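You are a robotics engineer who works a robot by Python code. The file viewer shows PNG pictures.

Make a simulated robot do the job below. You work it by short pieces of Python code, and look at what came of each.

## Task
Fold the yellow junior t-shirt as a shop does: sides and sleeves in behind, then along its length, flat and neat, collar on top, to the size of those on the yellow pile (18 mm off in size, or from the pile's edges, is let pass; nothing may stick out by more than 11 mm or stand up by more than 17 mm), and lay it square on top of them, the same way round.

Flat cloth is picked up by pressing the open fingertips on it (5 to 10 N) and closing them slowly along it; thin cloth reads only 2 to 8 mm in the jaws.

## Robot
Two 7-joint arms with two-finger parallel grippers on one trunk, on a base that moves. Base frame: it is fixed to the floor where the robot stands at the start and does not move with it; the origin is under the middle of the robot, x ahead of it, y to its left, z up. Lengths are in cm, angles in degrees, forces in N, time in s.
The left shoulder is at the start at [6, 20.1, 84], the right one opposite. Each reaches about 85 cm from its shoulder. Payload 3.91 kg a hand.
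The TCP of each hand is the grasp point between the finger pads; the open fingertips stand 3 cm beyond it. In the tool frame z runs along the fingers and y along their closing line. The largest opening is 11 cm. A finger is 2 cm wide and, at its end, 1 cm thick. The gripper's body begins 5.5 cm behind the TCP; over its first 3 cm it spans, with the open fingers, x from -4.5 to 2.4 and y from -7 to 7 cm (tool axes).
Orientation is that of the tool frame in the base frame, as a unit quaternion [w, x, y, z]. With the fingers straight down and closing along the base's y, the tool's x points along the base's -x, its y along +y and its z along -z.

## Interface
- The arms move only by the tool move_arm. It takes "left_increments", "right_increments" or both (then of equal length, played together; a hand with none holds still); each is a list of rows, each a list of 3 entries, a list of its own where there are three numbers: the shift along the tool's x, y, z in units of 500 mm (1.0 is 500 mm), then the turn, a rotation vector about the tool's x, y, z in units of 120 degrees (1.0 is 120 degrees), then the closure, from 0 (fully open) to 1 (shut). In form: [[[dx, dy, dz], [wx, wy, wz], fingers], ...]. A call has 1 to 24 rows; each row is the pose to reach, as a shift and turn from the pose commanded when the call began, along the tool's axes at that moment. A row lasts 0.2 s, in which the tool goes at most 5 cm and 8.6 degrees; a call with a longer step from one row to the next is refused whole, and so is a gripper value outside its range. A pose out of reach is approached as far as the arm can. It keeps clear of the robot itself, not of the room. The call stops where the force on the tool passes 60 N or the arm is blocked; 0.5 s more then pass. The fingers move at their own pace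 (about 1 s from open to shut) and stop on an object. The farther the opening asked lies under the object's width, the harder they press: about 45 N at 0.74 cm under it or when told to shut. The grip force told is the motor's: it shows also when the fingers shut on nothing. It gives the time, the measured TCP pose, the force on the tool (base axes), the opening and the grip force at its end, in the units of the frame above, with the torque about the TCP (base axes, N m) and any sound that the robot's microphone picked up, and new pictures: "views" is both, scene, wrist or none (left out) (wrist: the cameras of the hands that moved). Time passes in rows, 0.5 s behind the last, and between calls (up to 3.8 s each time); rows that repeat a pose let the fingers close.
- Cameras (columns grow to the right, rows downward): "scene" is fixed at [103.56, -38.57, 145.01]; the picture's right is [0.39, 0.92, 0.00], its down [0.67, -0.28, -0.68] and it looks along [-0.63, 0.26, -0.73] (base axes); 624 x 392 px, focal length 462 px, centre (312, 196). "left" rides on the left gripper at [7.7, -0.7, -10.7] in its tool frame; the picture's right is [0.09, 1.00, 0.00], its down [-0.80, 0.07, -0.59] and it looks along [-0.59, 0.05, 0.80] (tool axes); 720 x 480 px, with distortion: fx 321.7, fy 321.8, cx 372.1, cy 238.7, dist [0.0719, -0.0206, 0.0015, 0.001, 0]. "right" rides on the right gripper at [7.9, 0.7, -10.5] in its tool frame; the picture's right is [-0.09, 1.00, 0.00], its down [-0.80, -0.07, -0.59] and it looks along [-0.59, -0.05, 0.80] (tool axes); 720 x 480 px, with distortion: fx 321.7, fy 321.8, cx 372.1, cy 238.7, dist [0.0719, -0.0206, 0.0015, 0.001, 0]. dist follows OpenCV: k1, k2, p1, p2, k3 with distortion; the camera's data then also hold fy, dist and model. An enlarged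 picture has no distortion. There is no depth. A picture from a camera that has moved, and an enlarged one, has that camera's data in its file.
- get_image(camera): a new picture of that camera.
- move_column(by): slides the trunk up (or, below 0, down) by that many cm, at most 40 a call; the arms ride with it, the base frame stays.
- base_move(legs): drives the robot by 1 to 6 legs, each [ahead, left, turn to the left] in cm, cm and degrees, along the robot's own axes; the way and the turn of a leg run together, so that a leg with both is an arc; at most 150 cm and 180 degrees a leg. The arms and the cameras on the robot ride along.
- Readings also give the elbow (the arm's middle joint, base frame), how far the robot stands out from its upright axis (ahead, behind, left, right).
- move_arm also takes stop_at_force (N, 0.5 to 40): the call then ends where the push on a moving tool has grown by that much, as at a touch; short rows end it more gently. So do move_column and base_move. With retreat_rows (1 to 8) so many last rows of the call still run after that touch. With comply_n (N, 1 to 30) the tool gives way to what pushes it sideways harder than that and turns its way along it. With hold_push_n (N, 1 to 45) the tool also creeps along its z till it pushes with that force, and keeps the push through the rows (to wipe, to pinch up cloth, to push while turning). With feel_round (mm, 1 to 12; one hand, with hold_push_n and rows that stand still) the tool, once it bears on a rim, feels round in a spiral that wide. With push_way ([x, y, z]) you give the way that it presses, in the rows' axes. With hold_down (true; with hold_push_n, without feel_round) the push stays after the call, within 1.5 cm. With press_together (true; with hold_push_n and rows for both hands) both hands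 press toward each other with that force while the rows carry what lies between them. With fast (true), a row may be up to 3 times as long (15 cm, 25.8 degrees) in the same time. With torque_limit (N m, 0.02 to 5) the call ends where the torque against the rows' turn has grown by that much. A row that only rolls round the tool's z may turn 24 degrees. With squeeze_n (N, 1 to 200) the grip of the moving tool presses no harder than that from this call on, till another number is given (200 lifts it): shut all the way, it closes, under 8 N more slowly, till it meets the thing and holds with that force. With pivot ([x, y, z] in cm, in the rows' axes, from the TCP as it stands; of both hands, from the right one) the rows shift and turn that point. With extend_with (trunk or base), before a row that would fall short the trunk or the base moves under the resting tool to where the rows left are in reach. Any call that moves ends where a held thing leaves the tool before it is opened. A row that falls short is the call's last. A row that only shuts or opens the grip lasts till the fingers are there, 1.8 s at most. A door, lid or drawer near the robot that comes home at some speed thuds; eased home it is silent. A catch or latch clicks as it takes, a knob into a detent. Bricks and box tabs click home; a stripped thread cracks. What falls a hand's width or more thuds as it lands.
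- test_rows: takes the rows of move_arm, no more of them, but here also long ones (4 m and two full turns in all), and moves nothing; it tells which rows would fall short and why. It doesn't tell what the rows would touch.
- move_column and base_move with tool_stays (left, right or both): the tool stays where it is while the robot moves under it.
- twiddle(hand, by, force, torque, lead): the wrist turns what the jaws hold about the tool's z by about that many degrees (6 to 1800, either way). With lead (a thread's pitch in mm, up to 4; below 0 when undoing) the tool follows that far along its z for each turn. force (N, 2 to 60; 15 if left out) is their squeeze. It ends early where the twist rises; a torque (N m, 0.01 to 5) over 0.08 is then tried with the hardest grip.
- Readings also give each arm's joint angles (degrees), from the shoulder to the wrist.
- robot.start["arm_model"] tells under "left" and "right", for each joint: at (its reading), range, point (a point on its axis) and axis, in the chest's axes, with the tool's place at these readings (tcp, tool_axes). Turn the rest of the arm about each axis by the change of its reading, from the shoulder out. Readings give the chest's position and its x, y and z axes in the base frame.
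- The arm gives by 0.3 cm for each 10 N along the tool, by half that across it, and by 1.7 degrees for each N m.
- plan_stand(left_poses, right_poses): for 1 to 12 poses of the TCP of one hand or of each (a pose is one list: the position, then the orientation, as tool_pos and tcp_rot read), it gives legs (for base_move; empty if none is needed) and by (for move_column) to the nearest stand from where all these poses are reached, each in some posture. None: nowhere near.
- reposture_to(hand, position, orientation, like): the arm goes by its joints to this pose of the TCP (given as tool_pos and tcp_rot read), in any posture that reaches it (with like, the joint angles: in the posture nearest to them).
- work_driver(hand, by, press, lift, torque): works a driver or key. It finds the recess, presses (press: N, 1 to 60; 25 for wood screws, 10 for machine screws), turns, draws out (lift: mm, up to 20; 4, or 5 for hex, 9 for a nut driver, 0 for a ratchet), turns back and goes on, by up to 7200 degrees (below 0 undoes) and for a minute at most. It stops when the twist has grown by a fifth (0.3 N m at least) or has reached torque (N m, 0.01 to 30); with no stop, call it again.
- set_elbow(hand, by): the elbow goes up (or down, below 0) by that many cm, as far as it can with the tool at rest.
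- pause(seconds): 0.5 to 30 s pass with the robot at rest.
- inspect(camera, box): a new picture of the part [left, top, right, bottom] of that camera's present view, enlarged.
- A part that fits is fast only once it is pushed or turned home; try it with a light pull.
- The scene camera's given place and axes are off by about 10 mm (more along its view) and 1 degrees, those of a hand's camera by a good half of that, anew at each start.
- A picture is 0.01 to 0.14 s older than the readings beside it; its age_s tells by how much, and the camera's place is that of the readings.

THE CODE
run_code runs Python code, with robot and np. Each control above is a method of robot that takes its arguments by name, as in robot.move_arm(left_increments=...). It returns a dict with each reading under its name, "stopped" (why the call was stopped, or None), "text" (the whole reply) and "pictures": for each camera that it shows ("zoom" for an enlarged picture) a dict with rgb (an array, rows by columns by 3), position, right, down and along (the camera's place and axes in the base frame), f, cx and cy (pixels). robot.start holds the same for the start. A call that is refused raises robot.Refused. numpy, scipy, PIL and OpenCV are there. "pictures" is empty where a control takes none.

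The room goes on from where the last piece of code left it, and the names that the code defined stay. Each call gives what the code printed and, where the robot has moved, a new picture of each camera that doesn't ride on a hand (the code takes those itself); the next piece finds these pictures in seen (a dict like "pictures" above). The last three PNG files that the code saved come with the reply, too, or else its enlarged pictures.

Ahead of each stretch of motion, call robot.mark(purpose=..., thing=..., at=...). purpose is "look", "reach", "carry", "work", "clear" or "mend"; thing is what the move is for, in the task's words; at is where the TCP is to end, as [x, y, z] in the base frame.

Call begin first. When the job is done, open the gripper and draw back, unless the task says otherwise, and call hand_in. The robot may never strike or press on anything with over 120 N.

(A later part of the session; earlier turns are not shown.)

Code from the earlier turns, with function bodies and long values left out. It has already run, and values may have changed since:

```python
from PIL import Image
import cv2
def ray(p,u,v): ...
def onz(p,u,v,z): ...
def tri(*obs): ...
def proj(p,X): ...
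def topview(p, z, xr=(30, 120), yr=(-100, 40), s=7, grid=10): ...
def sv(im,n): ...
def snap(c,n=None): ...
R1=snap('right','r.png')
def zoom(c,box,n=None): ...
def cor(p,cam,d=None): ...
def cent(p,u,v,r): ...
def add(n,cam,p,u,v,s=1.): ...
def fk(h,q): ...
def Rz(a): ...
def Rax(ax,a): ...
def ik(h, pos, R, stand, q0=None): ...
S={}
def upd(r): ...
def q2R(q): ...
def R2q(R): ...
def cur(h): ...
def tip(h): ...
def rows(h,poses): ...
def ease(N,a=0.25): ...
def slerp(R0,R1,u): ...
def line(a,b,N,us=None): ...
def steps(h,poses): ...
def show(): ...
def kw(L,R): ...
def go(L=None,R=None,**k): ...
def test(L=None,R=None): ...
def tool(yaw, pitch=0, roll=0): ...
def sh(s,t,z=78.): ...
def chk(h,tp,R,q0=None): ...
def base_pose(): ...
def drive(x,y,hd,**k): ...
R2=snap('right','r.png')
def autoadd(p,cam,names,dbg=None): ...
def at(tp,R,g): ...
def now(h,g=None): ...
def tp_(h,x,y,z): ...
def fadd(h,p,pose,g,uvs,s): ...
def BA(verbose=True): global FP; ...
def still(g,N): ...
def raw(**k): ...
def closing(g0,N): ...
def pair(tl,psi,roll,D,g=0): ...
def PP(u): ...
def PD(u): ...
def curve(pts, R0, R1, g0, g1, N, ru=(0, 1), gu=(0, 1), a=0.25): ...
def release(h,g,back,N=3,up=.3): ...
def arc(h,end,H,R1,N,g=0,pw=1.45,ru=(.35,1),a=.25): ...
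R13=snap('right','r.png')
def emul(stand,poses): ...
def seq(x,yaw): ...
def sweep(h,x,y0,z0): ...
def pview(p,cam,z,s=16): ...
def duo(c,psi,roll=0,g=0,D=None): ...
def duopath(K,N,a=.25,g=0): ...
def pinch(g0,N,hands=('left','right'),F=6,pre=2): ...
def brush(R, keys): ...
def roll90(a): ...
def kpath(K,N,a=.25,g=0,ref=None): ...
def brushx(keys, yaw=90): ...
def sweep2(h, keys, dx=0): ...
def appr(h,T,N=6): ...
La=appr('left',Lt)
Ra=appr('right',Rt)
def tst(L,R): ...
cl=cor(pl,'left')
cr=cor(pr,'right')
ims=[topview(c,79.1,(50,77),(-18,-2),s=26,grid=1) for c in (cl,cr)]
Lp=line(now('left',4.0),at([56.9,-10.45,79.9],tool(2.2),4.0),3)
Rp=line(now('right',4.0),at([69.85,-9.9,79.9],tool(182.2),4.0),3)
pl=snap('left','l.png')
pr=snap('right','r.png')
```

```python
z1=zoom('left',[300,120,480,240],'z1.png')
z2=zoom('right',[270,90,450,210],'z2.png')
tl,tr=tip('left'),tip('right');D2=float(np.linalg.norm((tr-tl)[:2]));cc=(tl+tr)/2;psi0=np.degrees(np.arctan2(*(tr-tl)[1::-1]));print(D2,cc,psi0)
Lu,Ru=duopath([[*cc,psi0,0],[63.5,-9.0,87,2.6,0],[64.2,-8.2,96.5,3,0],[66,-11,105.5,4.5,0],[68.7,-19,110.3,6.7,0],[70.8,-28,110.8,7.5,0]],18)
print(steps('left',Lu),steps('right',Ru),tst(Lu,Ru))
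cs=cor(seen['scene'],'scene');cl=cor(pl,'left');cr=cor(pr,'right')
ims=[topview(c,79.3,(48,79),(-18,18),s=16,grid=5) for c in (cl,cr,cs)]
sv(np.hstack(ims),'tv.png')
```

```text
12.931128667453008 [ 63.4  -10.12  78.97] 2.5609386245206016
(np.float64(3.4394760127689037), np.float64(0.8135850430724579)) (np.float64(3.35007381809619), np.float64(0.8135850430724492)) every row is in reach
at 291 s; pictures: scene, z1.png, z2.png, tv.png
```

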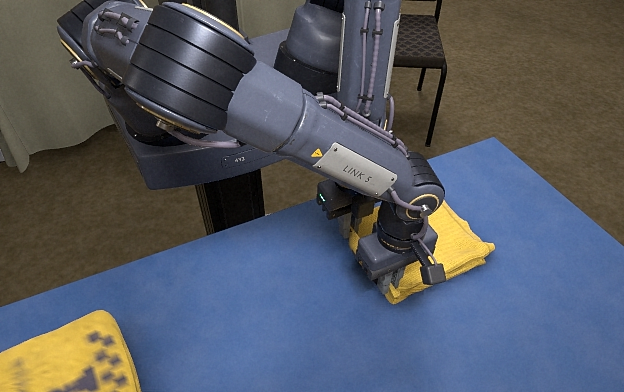

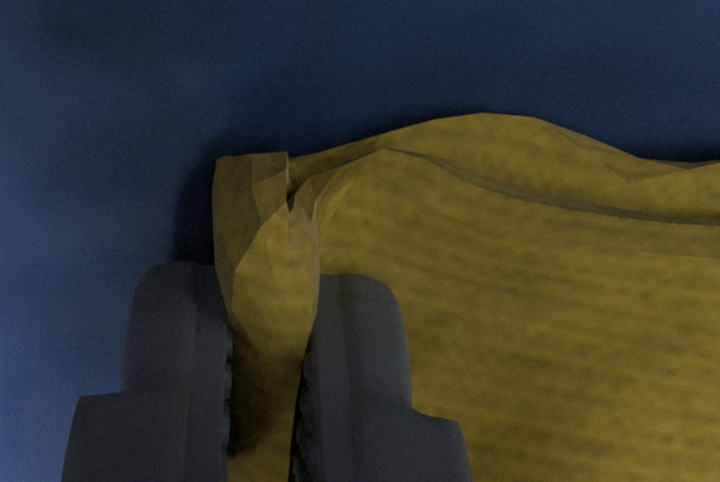

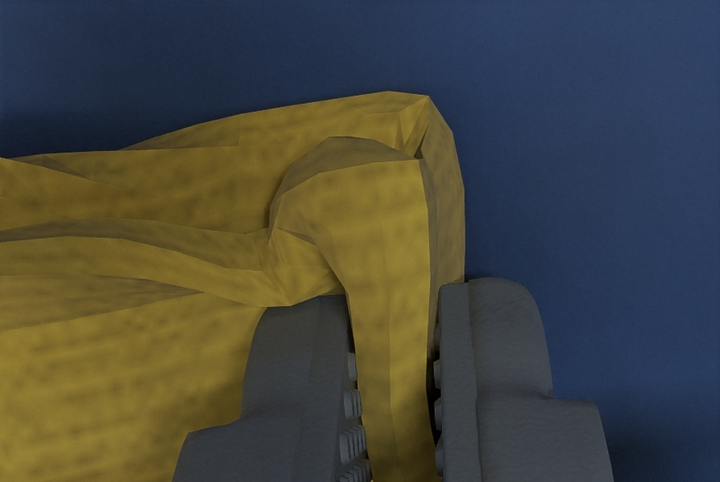

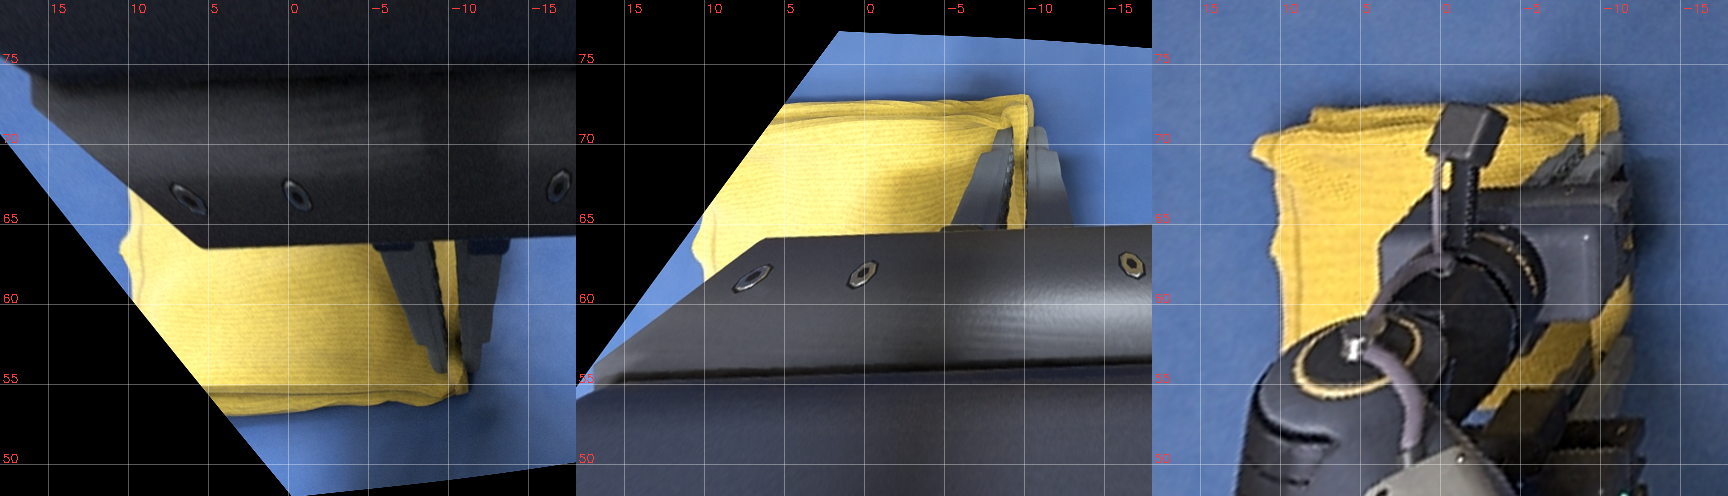

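```python
Lu,Ru=duopath([[*cc,psi0,0],[63.5,-9.0,87,2.6,0],[64.2,-8.2,96.5,3,0],[66,-11,105.5,4.5,0],[68.7,-19,110.3,6.7,0],[70.8,-28,110.9,7.5,0]],23)
robot.mark(purpose='carry',thing='folded yellow junior t-shirt',at=[70.8,-28,113.9])
go(Lu,Ru)
pl=snap('left','l.png'); pr=snap('right','r.png'); zs=zoom('scene',[150,60,450,360],'zs.png')
```

```text
t 297.2 stopped None base [25.72, -19.88, 7.4] chest [25.61, -20.16, 112.02]
left [ 64.43 -28.67 113.66] tip [ 64.41 -28.69 110.66] z [-0.01 -0.01 -1.  ] y [-0.12  0.99 -0.01] F [-0.1, 0.4, -0.5] open 0.7 grip 14.1 q [-56.7, 43.3, -9.2, 76.5, -6.5, 76.0, 51.2] elbow [42.6, -7.4, 141.8]
right [ 77.14 -27.13 113.69] tip [ 77.16 -27.13 110.69] z [ 0.01 -0.   -1.  ] y [ 0.13 -0.99  0.  ] F [-0.5, 0.5, -0.1] open 0.76 grip 20.2 q [9.5, 35.6, 42.7, 80.1, -41.0, 85.3, -142.3] elbow [54.8, -49.1, 136.8]
["left joints allow a turn about the tool's z of: [250.0, -160.0]", "right joints allow a turn about the tool's z of: [20.0, -40.0]"]
at 298 s; pictures: scene, l.png, r.png, zs.png
```

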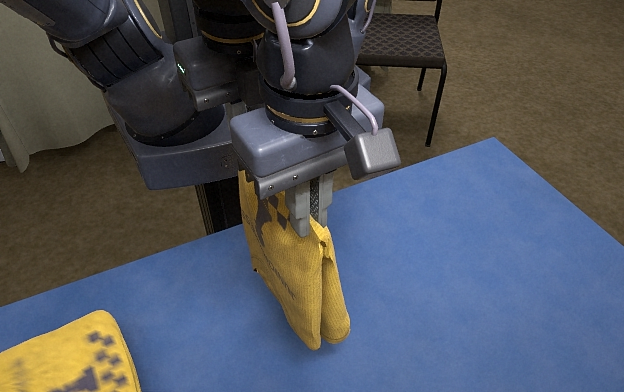

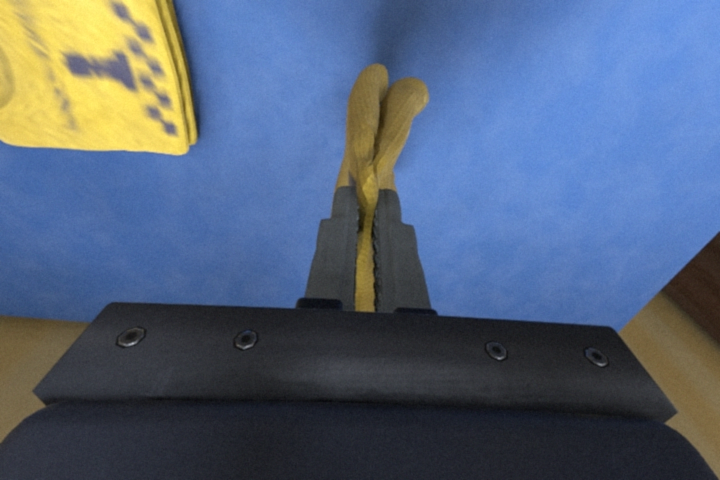

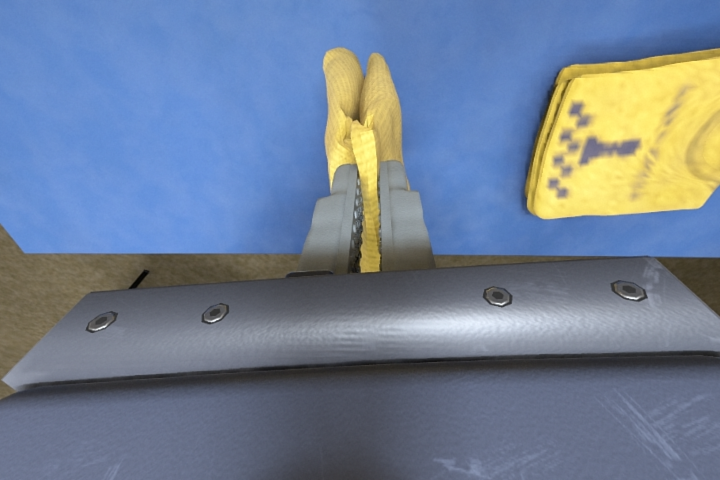

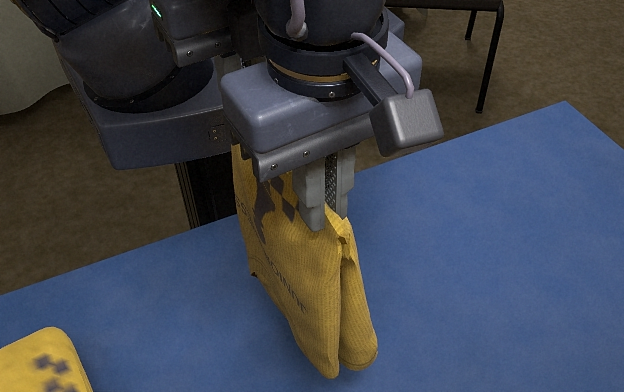

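```python
z1=zoom('left',[280,50,490,190],'z1.png')
z2=zoom('right',[260,35,470,175],'z2.png')
z3=zoom('scene',[220,200,400,370],'z3.png')
cs=cor(seen['scene'],'scene');cl=cor(pl,'left');cr=cor(pr,'right')
print(tri((cr,376,54),(cs,314,348)),tri((cr,338,49),(cs,338,342)))
tl,tr=tip('left'),tip('right');cc=(tl+tr)/2
def loc(X,c=None,psi=7.5):
    c=cc if c is None else c
    return np.round(Rz(-psi)@(np.array(X)-c),2)
for z in (86,88,90,92):
    print(z,'far collar',loc(onz(cr,376,53,z)),'far hem',loc(onz(cr,338,48,z)),'near collar',loc(onz(cl,376,64,z)),'near hem',loc(onz(cl,412,78,z)))
```

```text
(array([ 79.88, -27.4 ,  90.72]), [0.09, 0.09]) (array([ 79.97, -24.03,  89.79]), [0.21, 0.21])
86 far collar [  8.67  -0.58 -24.68] far hem [  9.44   3.21 -24.68] near collar [ -9.04   0.82 -24.68] near hem [ -8.05   4.76 -24.68]
88 far collar [  8.91  -0.59 -22.68] far hem [  9.64   3.   -22.68] near collar [ -9.31   0.76 -22.68] near hem [ -8.38   4.49 -22.68]
90 far collar [  9.14  -0.61 -20.68] far hem [  9.83   2.79 -20.68] near collar [ -9.59   0.69 -20.68] near hem [ -8.7    4.22 -20.68]
92 far collar [  9.37  -0.62 -18.68] far hem [ 10.02   2.57 -18.68] near collar [ -9.86   0.62 -18.68] near hem [ -9.03   3.94 -18.68]
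at 298 s; pictures: z1.png, z2.png, z3.png
```

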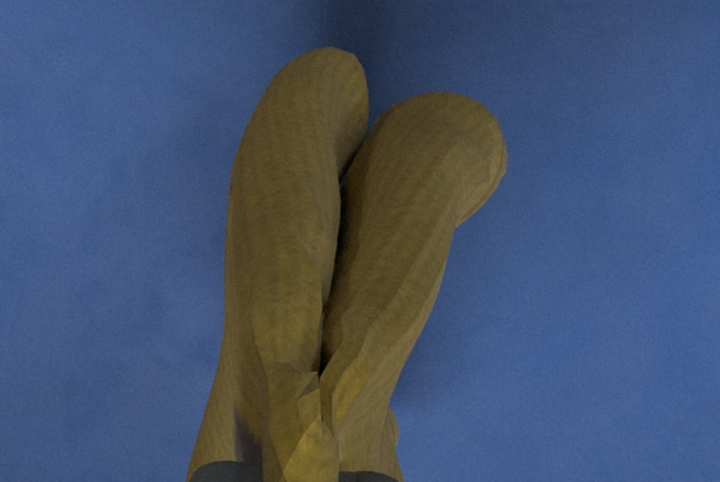

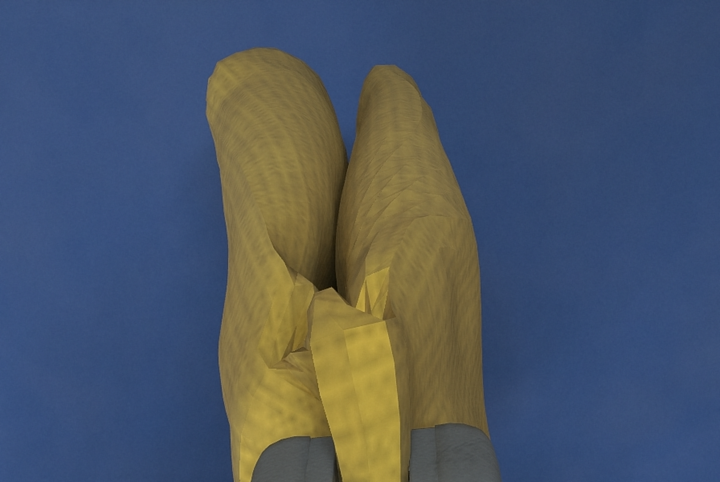

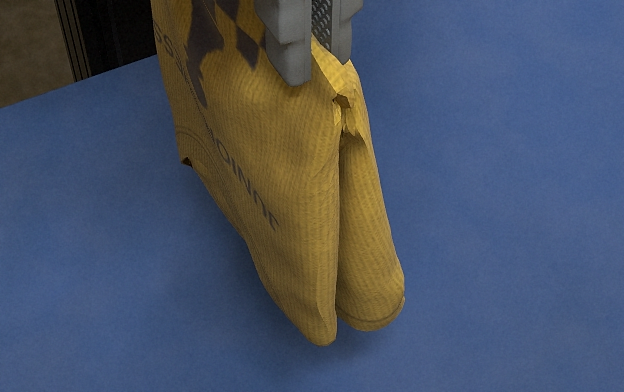

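```python
zs=zoom('scene',[200,150,400,370])
czs=cor(zs,'scene')
def planeview(p,c,psi,v,ur=(-14,14),zr=(-28,4),s=20):
    us=np.arange(ur[0],ur[1],1/s);zz=np.arange(zr[1],zr[0],-1/s)
    U,Z=np.meshgrid(us,zz);P=np.stack([U.ravel(),np.full(U.size,v),Z.ravel()],1)@Rz(psi).T+c
    uv=proj(p,P).astype(np.float32).reshape(U.shape+(2,));im=cv2.remap(p['rgb'],uv[...,0],uv[...,1],cv2.INTER_CUBIC).copy()
    for u in range(-10,11,5):
        k=int((u-ur[0])*s);cv2.line(im,(k,0),(k,im.shape[0]),(255,255,255),1);cv2.putText(im,str(u),(k+2,12),0,.4,(255,60,60),1)
    for z in range(-26,1,2):
        k=int((zr[1]-z)*s);ov=im.copy();cv2.line(ov,(0,k),(im.shape[1],k),(255,255,255),1);im=cv2.addWeighted(ov,.3,im,.7,0);cv2.putText(im,str(z),(2,k-2),0,.4,(255,60,60),1)
    return im
print(np.allclose(zs['along'],seen['scene']['along'],atol=1e-2),zs['f'],zs['cx'],zs['cy'])
sv(np.hstack([planeview(czs,cc,7.5,-1.0),planeview(czs,cc,7.5,2.5)]),'pv.png')
ims=[topview(c,83.5,(54,86),(-80,-44),s=16,grid=5) for c in (cl,cr,cs)]
sv(np.hstack(ims),'tv.png')
```

```text
True 823.8 333.4 82.0
at 298 s; pictures: pv.png, tv.png
```

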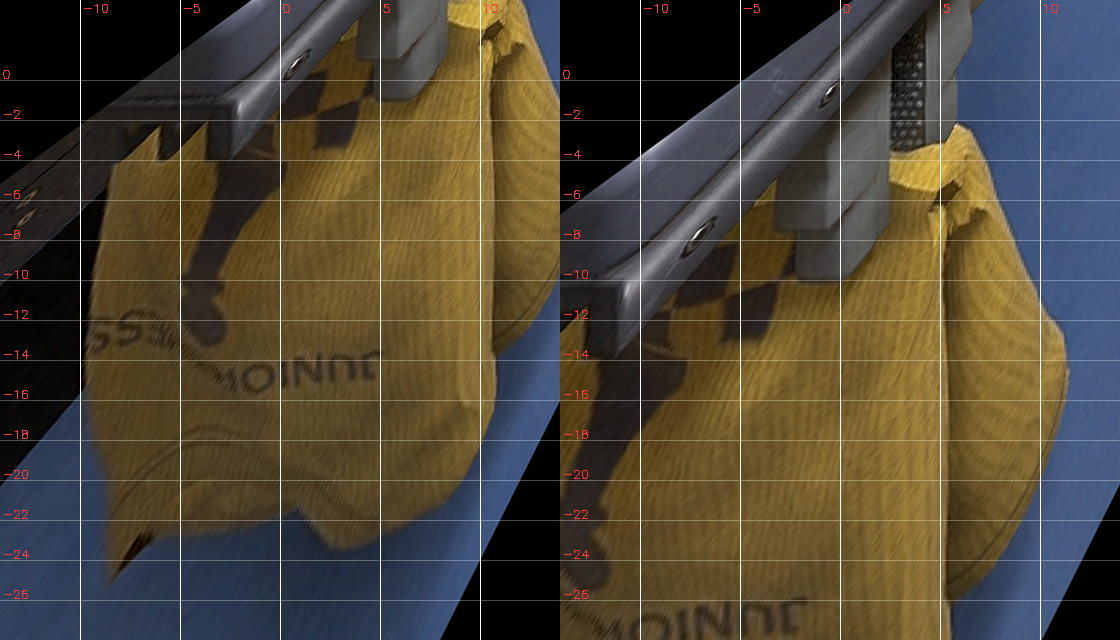

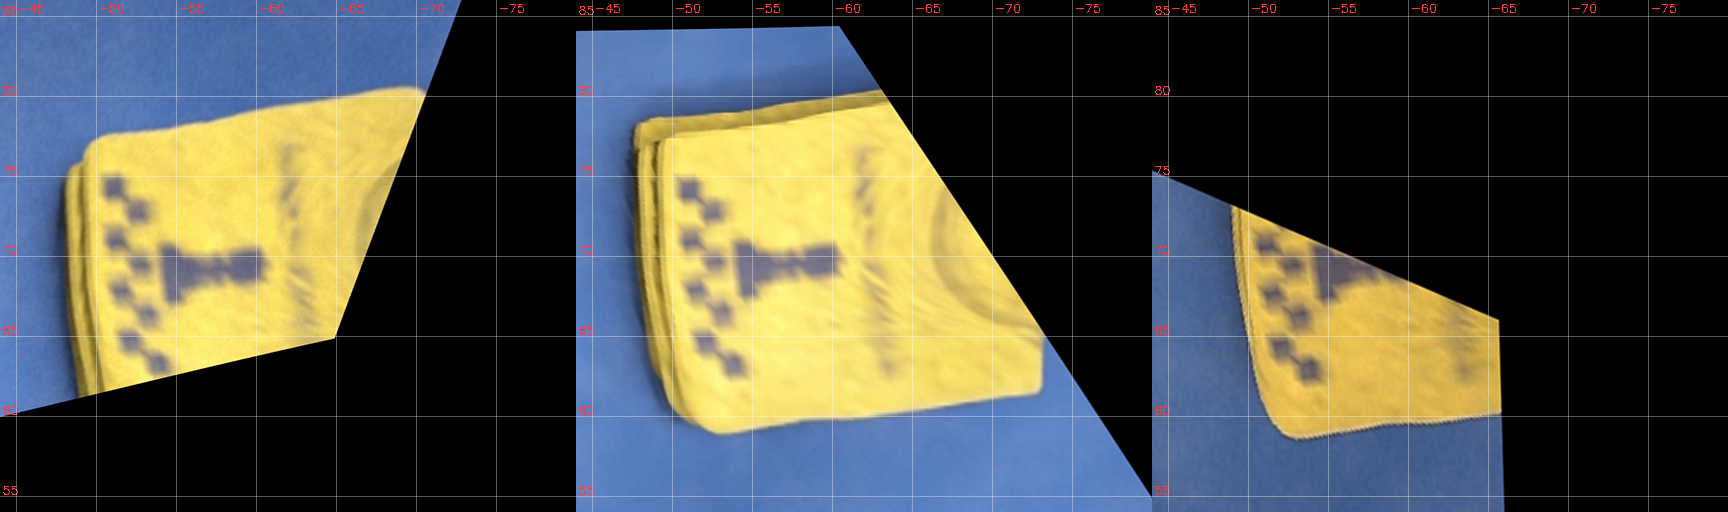

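```python
O=np.array([68.3,-49.8,83.7]);PSI=7.5
def W(u,v,h): return O+Rz(PSI)@np.array([u,v,h])
def key(u,v,h,roll): return [*W(u,v,h),PSI,roll]
u0=-0.15
st=W(u0,-30,27);bp,bh=base_pose();stand=(bp[0]+st[0]-cc[0],bp[1]+st[1]-cc[1],7.5);print(st,stand)
KK=[key(u0,-30,27,0),key(u0,-29.6,22.5,0),key(u0,-27.5,19.7,-1),key(u0,-21,17.8,-6),key(u0,-13,11.5,-13),key(u0,-6,5,-20),key(u0,-1.4,2.7,-23)]
Lp,Rp=duopath(KK,20)
L=emul(stand,Lp);R=emul(stand,Rp)
print(tst(L,R))
# release and retreat as well
l2,r2=duo(W(u0,0.5,7),PSI,-23,2.6);l3,r3=duo(W(u0,-4,17),PSI,-5,4)
print(tst(L+emul(stand,[l2,l3]),R+emul(stand,[r2,r3])))
```

```text
[ 72.07 -79.56 110.7 ] (np.float64(26.891319359141676), np.float64(-71.81097506712942), 7.5)
every row is in reach
every row is in reach
at 298 s; pictures: scene
```

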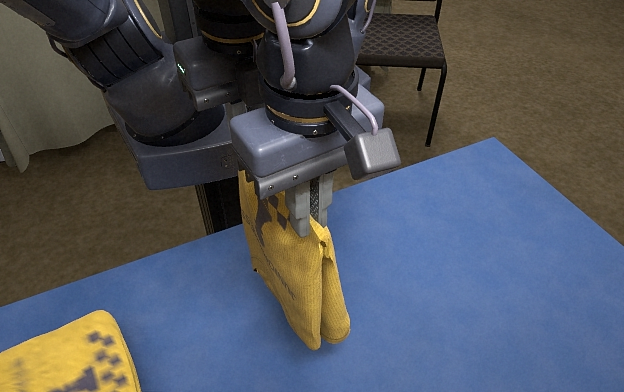

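```python
for uv in [(22,170),(60,150),(115,122),(0,165)]: print(uv,np.round(onz(cs,*uv,0),1))
print(S['stands out'])
import os;print(sorted(f for f in os.listdir('.') if f.endswith('png'))[:80])
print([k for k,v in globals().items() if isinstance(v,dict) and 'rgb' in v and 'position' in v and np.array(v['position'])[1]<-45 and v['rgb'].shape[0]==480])
```

```text
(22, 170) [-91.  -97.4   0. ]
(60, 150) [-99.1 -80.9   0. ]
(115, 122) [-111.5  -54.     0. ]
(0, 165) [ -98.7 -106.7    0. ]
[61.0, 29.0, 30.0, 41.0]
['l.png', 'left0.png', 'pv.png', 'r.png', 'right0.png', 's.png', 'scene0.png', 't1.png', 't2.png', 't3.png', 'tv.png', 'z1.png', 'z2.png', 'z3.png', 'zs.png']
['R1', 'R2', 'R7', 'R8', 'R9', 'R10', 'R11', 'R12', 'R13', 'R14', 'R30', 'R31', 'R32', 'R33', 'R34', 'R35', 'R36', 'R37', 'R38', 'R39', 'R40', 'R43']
at 298 s; pictures: none, as the robot has not moved
```

```python
c=[(k,v) for k,v in globals().items() if isinstance(v,dict) and 'rgb' in v and 'position' in v and np.array(v['position'])[1]<-45 and v['rgb'].shape[0]==480]
for k,v in c: print(k,np.round(v['position'],0),np.round(v['along'],2))
sv(np.vstack([np.hstack([R1['rgb'],R2['rgb']]),np.hstack([R13['rgb'],np.array(Image.open('right0.png').convert('RGB').resize((720,480)))])]),'t1.png')
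```

```text
R1 [ 48. -53. 133.] [ 0.59 -0.05 -0.81]
R2 [ 49. -62. 141.] [ 0.58 -0.13 -0.8 ]
R7 [ 91. -46. 128.] [ 0.5   0.59 -0.63]
R8 [ 51. -46.  91.] [ 0.41  0.59 -0.7 ]
R9 [ 80. -46. 102.] [ 0.05  0.59 -0.8 ]
R10 [ 80. -46.  92.] [ 0.05  0.59 -0.8 ]
R11 [ 80. -46.  92.] [ 0.05  0.59 -0.81]
R12 [ 66. -46.  91.] [ 0.35  0.59 -0.73]
R13 [ 66. -46.  92.] [ 0.35  0.6  -0.72]
R14 [ 64. -46. 110.] [ 0.06  0.59 -0.81]
R30 [ 79. -52.  98.] [ 0.05  0.59 -0.8 ]
R31 [ 79. -52.  99.] [ 0.05  0.59 -0.81]
R32 [ 79. -52.  92.] [ 0.06  0.59 -0.8 ]
R33 [ 68. -52.  93.] [ 0.05  0.59 -0.81]
R34 [ 78. -53. 101.] [ 0.06  0.59 -0.81]
R35 [ 85. -46. 128.] [ 0.65  0.59 -0.48]
R36 [ 54. -46.  94.] [ 0.22  0.59 -0.78]
R37 [ 80. -46. 103.] [ 0.05  0.59 -0.8 ]
R38 [ 91. -45. 128.] [ 0.5   0.59 -0.63]
R39 [ 91. -46. 128.] [ 0.5   0.59 -0.63]
R40 [ 53. -45.  92.] [ 0.27  0.59 -0.76]
R43 [ 66. -45.  92.] [ 0.3   0.59 -0.75]
at 298 s; pictures: t1.png
```

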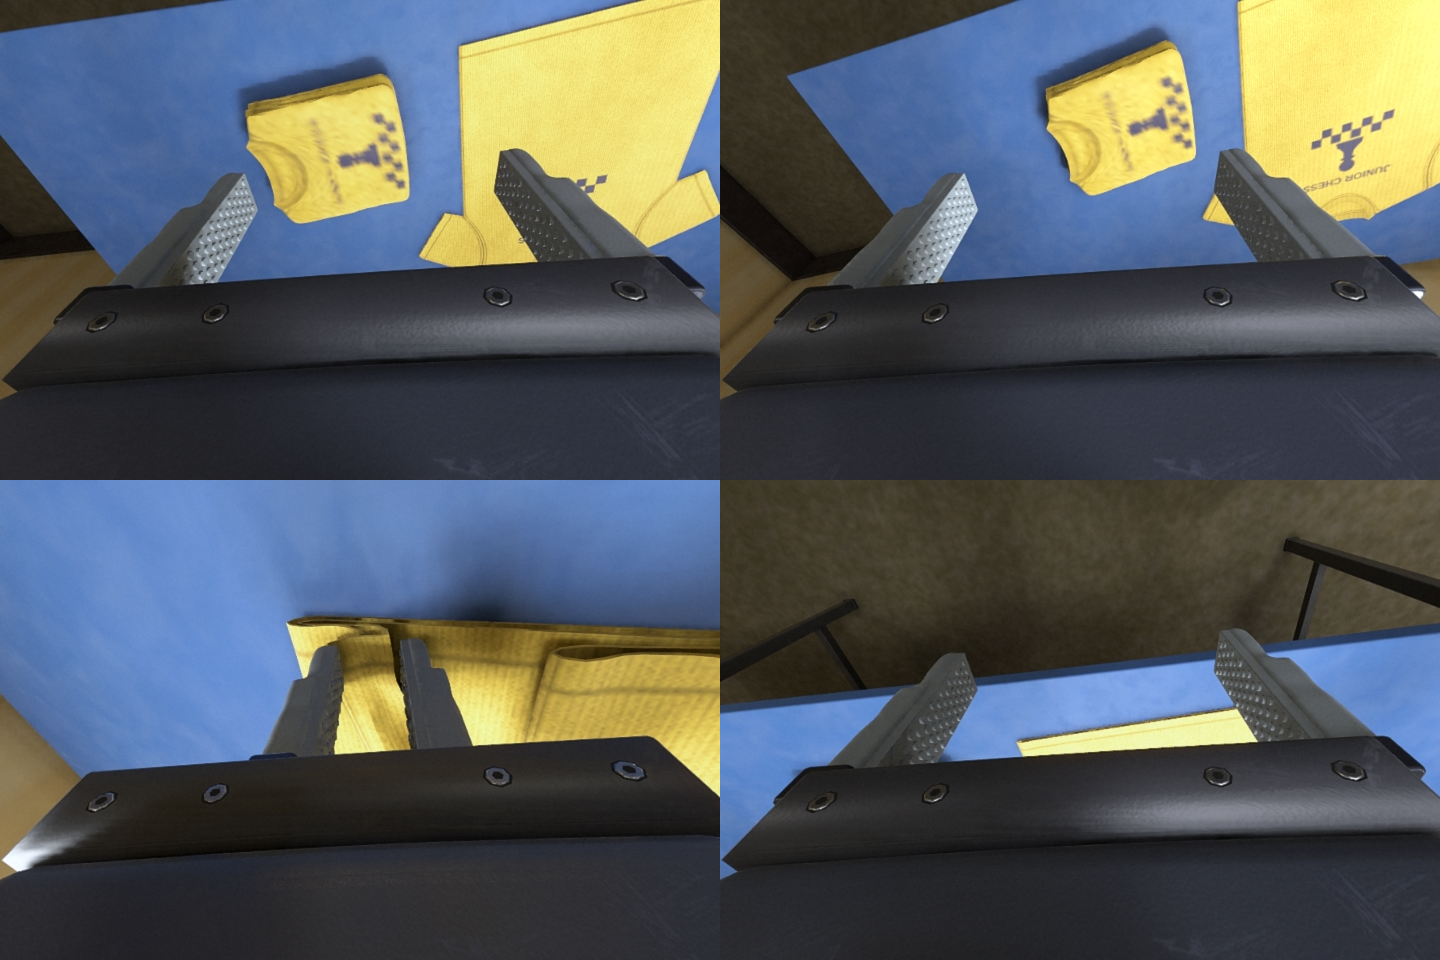

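```python
p0=cor(robot.start['pictures']['right'],'right')
print(np.round(onz(p0,135,124,0),1),np.round(onz(p0,568,63,0),1))
print(robot.start.get('stands out'))
for a,b in [(29,-29),(-29,-29),(35,-29)]:
    print(np.round(np.array(stand[:2])+Rz(7.5)[:2,:2]@[a,b],1))
```

```text
[  55.7 -111.9    0. ] [50.  28.5  0. ]
[49.0, 29.0, 30.0, 38.0]
[ 59.4 -96.8]
[   1.9 -104.3]
[ 65.4 -96. ]
at 298 s; pictures: none, as the robot has not moved
```

```python
robot.mark(purpose='carry',thing='folded yellow junior t-shirt',at=[72.07,-79.56,113.7])
r=drive(stand[0],stand[1],7.5)
pl=snap('left','l.png'); pr=snap('right','r.png')
cl=cor(pl,'left');cr=cor(pr,'right')
ims=[topview(c,83.5,(54,88),(-86,-44),s=16,grid=5) for c in (cl,cr)]
sv(np.hstack(ims),'tv.png')
```

```text
t 302.4 stopped None base [26.72, -70.91, 7.4] chest [26.94, -71.15, 112.03]
left [ 65.68 -79.79 113.68] tip [ 65.66 -79.8  110.68] z [-0.01 -0.   -1.  ] y [-0.13  0.99 -0.  ] F [-0.1, 0.2, -0.5] open 0.7 grip 14.5 q [-56.9, 43.3, -9.3, 76.5, -6.4, 76.0, 51.7] elbow [43.9, -58.4, 141.8]
right [ 78.38 -78.29 113.69] tip [ 78.4  -78.29 110.69] z [ 0.01  0.   -1.  ] y [ 0.13 -0.99  0.  ] F [-0.4, 0.1, -0.3] open 0.76 grip 19.9 q [15.4, 39.5, 54.1, 80.3, -47.6, 89.3, -138.1] elbow [57.6, -101.8, 134.6]
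(array([ 26.94, -71.15]), np.float64(7.382991658273883)) [[0.9917, 0.1285, -0.002], [-0.1285, 0.9917, 0.0011], [0.0021, -0.0009, 1.0]]
at 304 s; pictures: scene, l.png, r.png, tv.png
```

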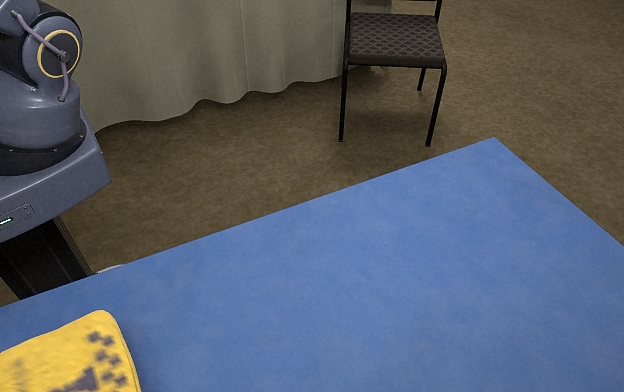

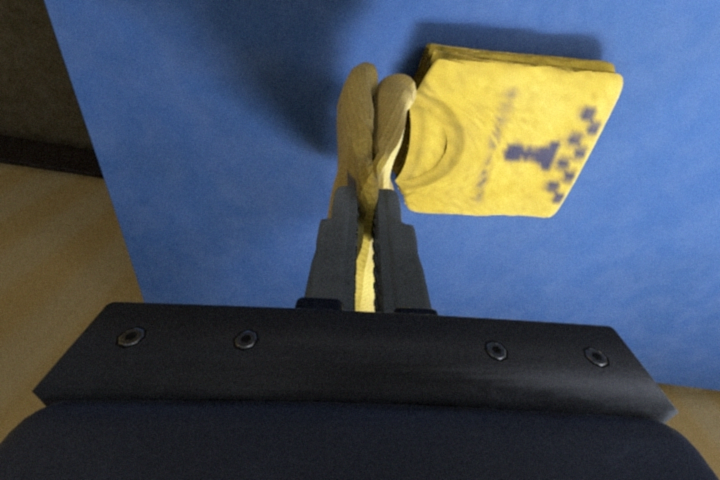

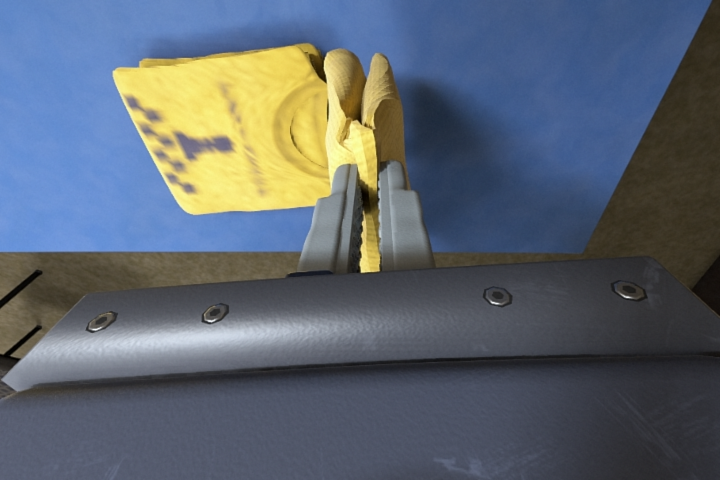

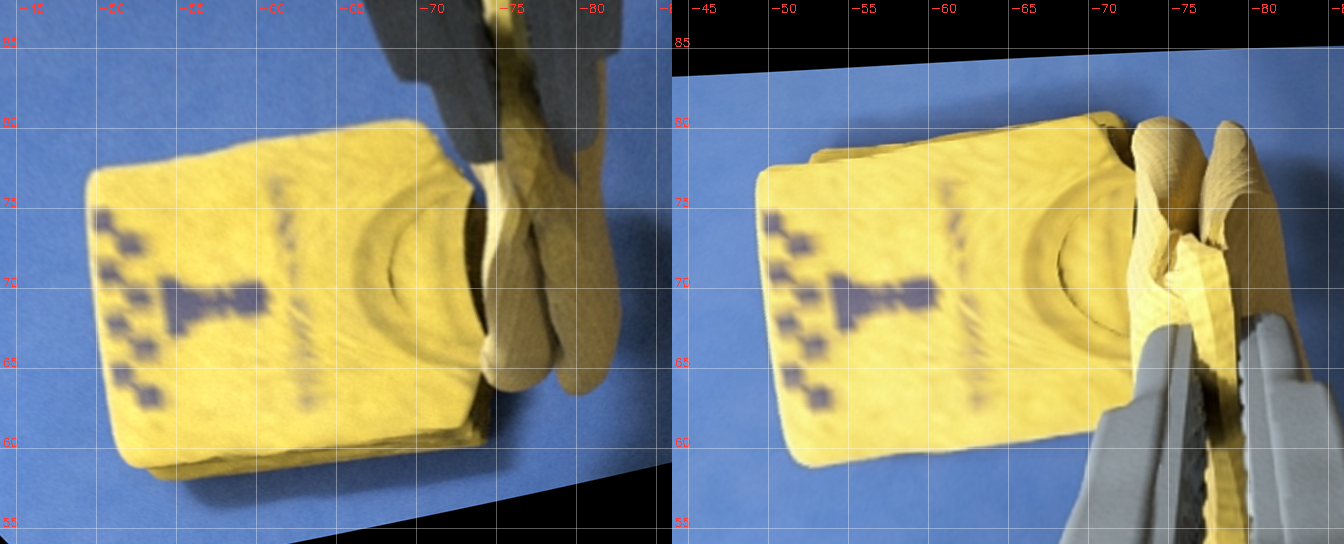

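```python
tl,tr=tip('left'),tip('right');cc=(tl+tr)/2
def PL(X): return np.round(Rz(-PSI)@(np.array(X)-O),2)
print(PL(cc),D2)
K1=[[*cc,PSI,0],key(u0,-29.5,22.6,0),key(u0,-28,19.7,-1),key(u0,-22.3,18.1,-5),key(u0,-18.5,15.7,-9)]
Lp,Rp=duopath(K1,13)
Lq,Rq=duopath([K1[-1],key(u0,-13,11.2,-14),key(u0,-6.3,5,-20),key(u0,-1.4,2.7,-23)],10)
t=tst(Lp+Lq,Rp+Rq);print(t,steps('left',Lp))
if 'every row' in t:
    robot.mark(purpose='carry',thing='folded yellow junior t-shirt onto the yellow pile',at=[float(x) for x in W(u0,-18.5,18.7)])
    go(Lp,Rp)
    pl=snap('left','l.png'); pr=snap('right','r.png')
```

```text
[ -0.12 -29.48  26.99] 12.931128667453008
every row is in reach (np.float64(1.9026654309487807), np.float64(1.3876864050877584))
t 307.3 stopped None base [26.72, -70.91, 7.4] chest [26.95, -71.05, 112.03]
left [ 64.12 -68.51 102.31] tip [ 64.18 -68.97  99.35] z [ 0.02 -0.15 -0.99] y [-0.12  0.98 -0.15] F [-0.1, 0.0, -0.2] open 0.7 grip 14.2 q [-42.2, 34.3, -9.4, 108.2, -5.8, 44.2, 38.4] elbow [44.4, -50.9, 142.7]
right [ 76.89 -66.81 102.38] tip [ 76.96 -67.27  99.42] z [ 0.02 -0.15 -0.99] y [ 0.13 -0.98  0.15] F [-0.9, 0.2, -0.4] open 0.74 grip 19.0 q [-2.9, 57.1, 43.7, 79.6, -58.6, 84.6, -120.4] elbow [64.0, -91.5, 129.8]
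["left joints allow a turn about the tool's z of: [260.0, -190.0]", "right joints allow a turn about the tool's z of: [320.0, -50.0]"]
at 308 s; pictures: scene, l.png, r.png
```

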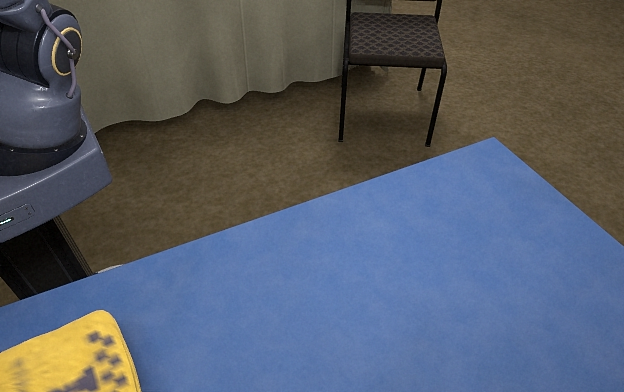

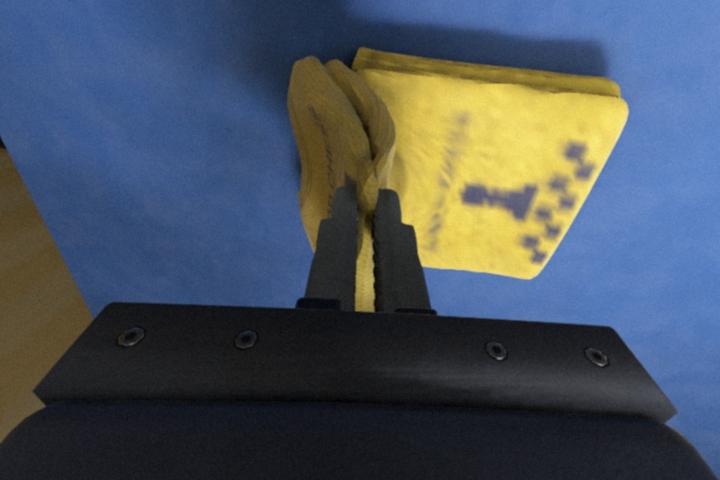

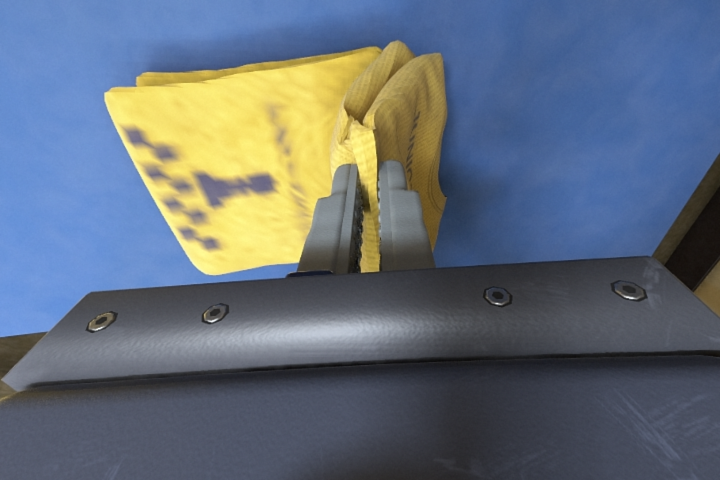

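```python
z1=zoom('left',[250,30,460,170],'z1.png')
z2=zoom('right',[280,20,490,160],'z2.png')
cl=cor(pl,'left');cr=cor(pr,'right')
def pview(p,h,ur=(-14,14),vr=(-32,5),s=18,grid=2):
    # pile-local top view: up=+u, left=+v
    us=np.arange(ur[1],ur[0],-1/s);vs=np.arange(vr[1],vr[0],-1/s)
    U,V=np.meshgrid(us,vs,indexing='ij');P=np.stack([U.ravel(),V.ravel(),np.full(U.size,h)],1)@Rz(PSI).T+O
    uv=proj(p,P);c=P-p['position'];dep=c@p['along'];rr=np.hypot(c@p['right'],c@p['down'])/np.maximum(dep,1e-6);uv[(dep<=0)|(rr>1.6)]=-10
    uv=uv.astype(np.float32).reshape(U.shape+(2,));im=cv2.remap(p['rgb'],uv[...,0],uv[...,1],cv2.INTER_CUBIC).copy()
    ov=im.copy()
    for u in range(int(np.ceil(ur[0]/grid)*grid),int(ur[1]),grid):
        k=int(round((ur[1]-u)*s));cv2.line(ov,(0,k),(im.shape[1],k),(255,255,255),1)
    for v in range(int(np.ceil(vr[0]/grid)*grid),int(vr[1]),grid):
        k=int(round((vr[1]-v)*s));cv2.line(ov,(k,0),(k,im.shape[0]),(255,255,255),1)
    im=cv2.addWeighted(ov,.3,im,.7,0)
    for u in range(int(np.ceil(ur[0]/grid)*grid),int(ur[1]),grid): cv2.putText(im,str(u),(2,int(round((ur[1]-u)*s))-2),0,.4,(255,60,60),1)
    for v in range(int(np.ceil(vr[0]/grid)*grid),int(vr[1]),grid): cv2.putText(im,str(v),(int(round((vr[1]-v)*s))+2,12),0,.35,(255,60,60),1)
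    return im
sv(np.hstack([pview(cl,0),pview(cr,0)]),'tv.png')
print(PL(cl['position']),PL(cr['position']))
```

```text
[-14.49 -16.99  29.02] [ 13.11 -17.15  29.12]
at 308 s; pictures: z1.png, z2.png, tv.png
```

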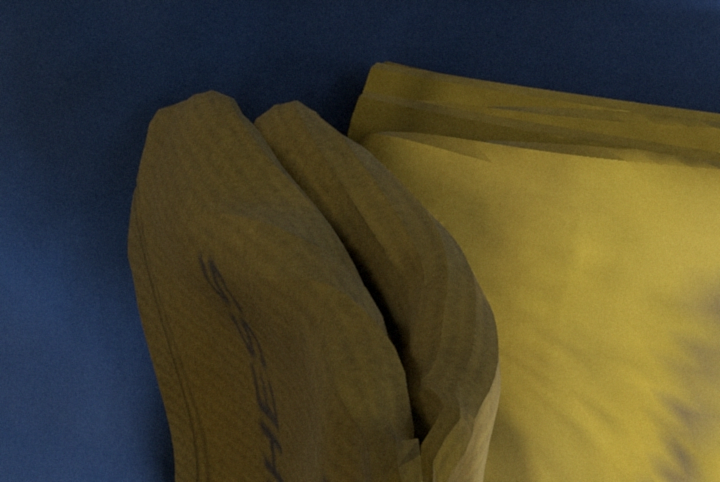

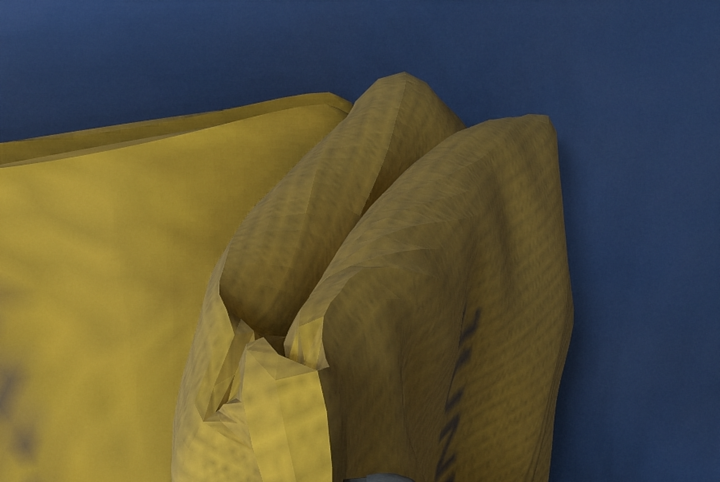

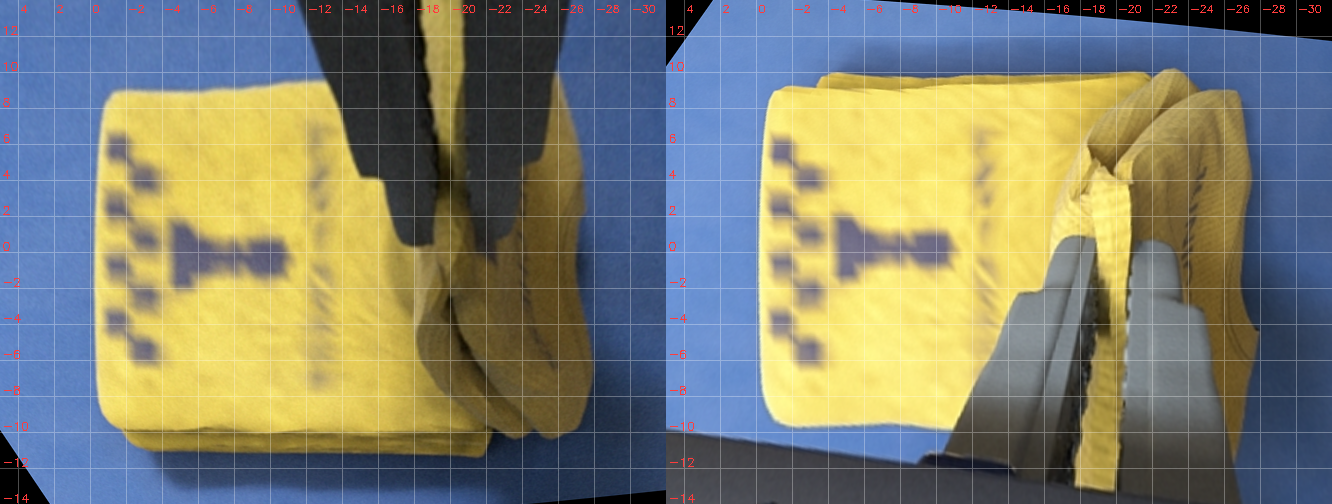

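```python
tl,tr=tip('left'),tip('right');cc=(tl+tr)/2
K2=[[*cc,PSI,-9],key(-0.17,-13,12.6,-13.5),key(-0.2,-7.5,7.2,-18.5),key(-0.22,-4.0,3.9,-22),key(-0.22,-1.9,2.8,-23)]
Lq,Rq=duopath(K2,16)
t=tst(Lq,Rq);print(t,steps('left',Lq))
if 'every row' in t:
    robot.mark(purpose='carry',thing='folded yellow junior t-shirt onto the yellow pile',at=[float(x) for x in W(-0.22,-0.7,5.6)])
    go(Lq,Rq)
    pl=snap('left','l.png'); pr=snap('right','r.png')
    cl=cor(pl,'left');cr=cor(pr,'right');cs=cor(seen['scene'],'scene')
    print(PL(tip('left')),PL(tip('right')))
    sv(np.hstack([pview(cl,1.2),pview(cr,1.2)]),'tv.png')
```

```text
every row is in reach (np.float64(1.6868079467873212), np.float64(1.2672858396795614))
t 311.6 stopped None base [26.72, -70.91, 7.4] chest [26.94, -70.9, 112.03]
left [ 61.71 -51.44  89.2 ] tip [ 61.86 -52.62  86.45] z [ 0.05 -0.39 -0.92] y [-0.13  0.91 -0.4 ] F [-0.1, -0.4, 0.1] open 0.7 grip 15.2 q [11.1, 38.0, 4.6, 122.4, 0.9, 20.1, -8.0] elbow [48.7, -34.9, 135.7]
right [ 74.61 -49.74  89.21] tip [ 74.75 -50.92  86.45] z [ 0.05 -0.39 -0.92] y [ 0.12 -0.91  0.39] F [-1.2, 0.0, 0.2] open 0.74 grip 19.7 q [-31.9, 92.6, 32.3, 36.5, -63.0, 94.2, -119.8] elbow [61.4, -69.4, 116.7]
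["left joints allow a turn about the tool's z of: [220.0, -240.0]", "right joints allow a turn about the tool's z of: [300.0, -50.0]"]
[-6.76 -1.95  2.75] [ 6.25 -1.95  2.75]
at 312 s; pictures: scene, l.png, r.png, tv.png
```

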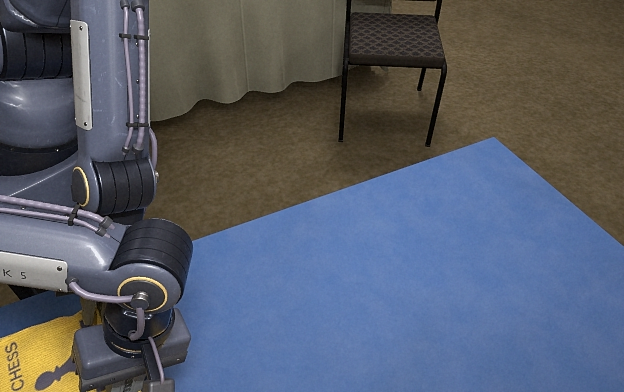

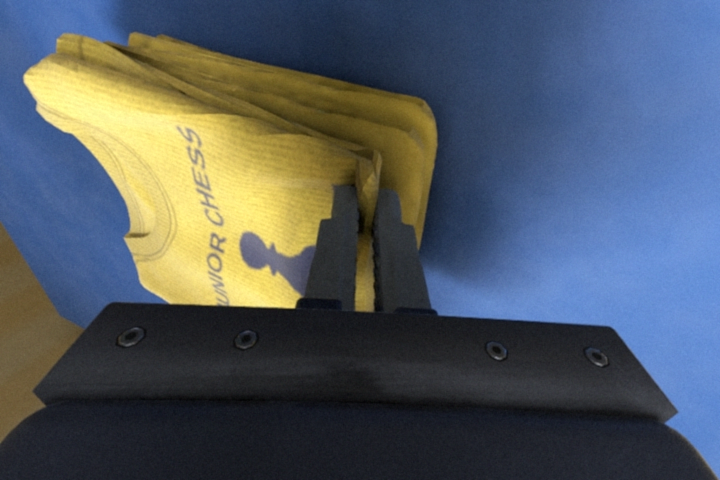

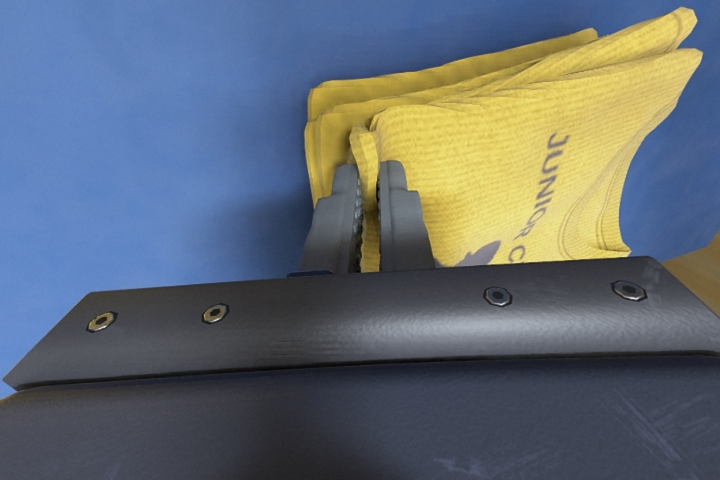

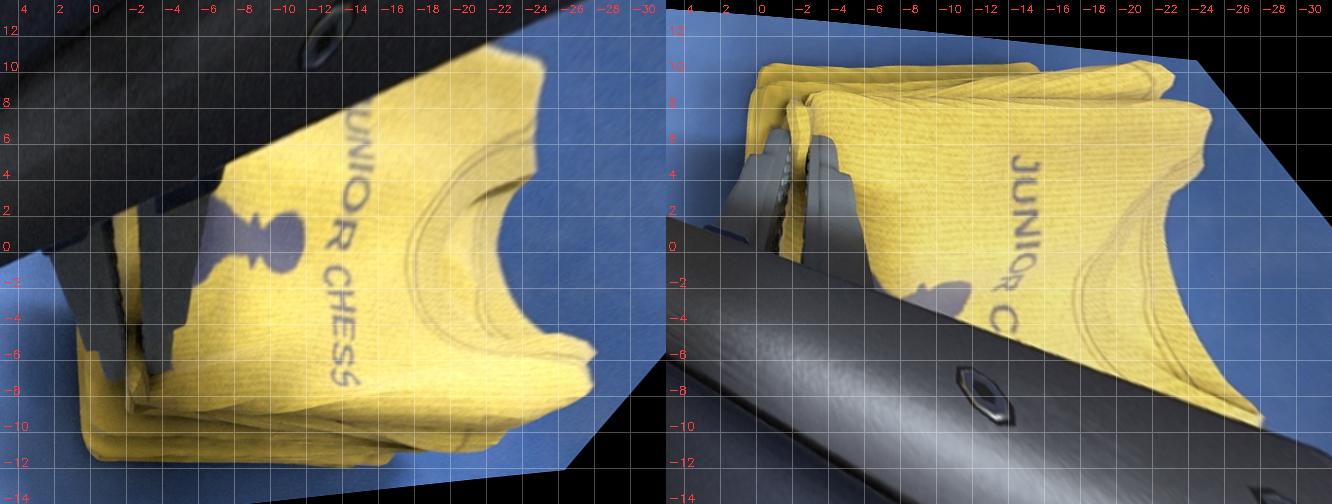

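```python
print(PL(cl['position']),PL(cr['position']))
z1=zoom('left',[0,10,330,310],'z1.png')
z2=zoom('right',[440,0,720,280],'z2.png')
c1=cor(z1,'left');c2=cor(z2,'right')
print(np.allclose(z1['along'],pl['along'],atol=1e-2))
sv(np.hstack([pview(cl,2.6),pview(cr,2.6)]),'tv.png')
```

```text
[-14.62   2.75  15.34] [13.11  2.63 15.41]
True
at 312 s; pictures: z1.png, z2.png, tv.png
```

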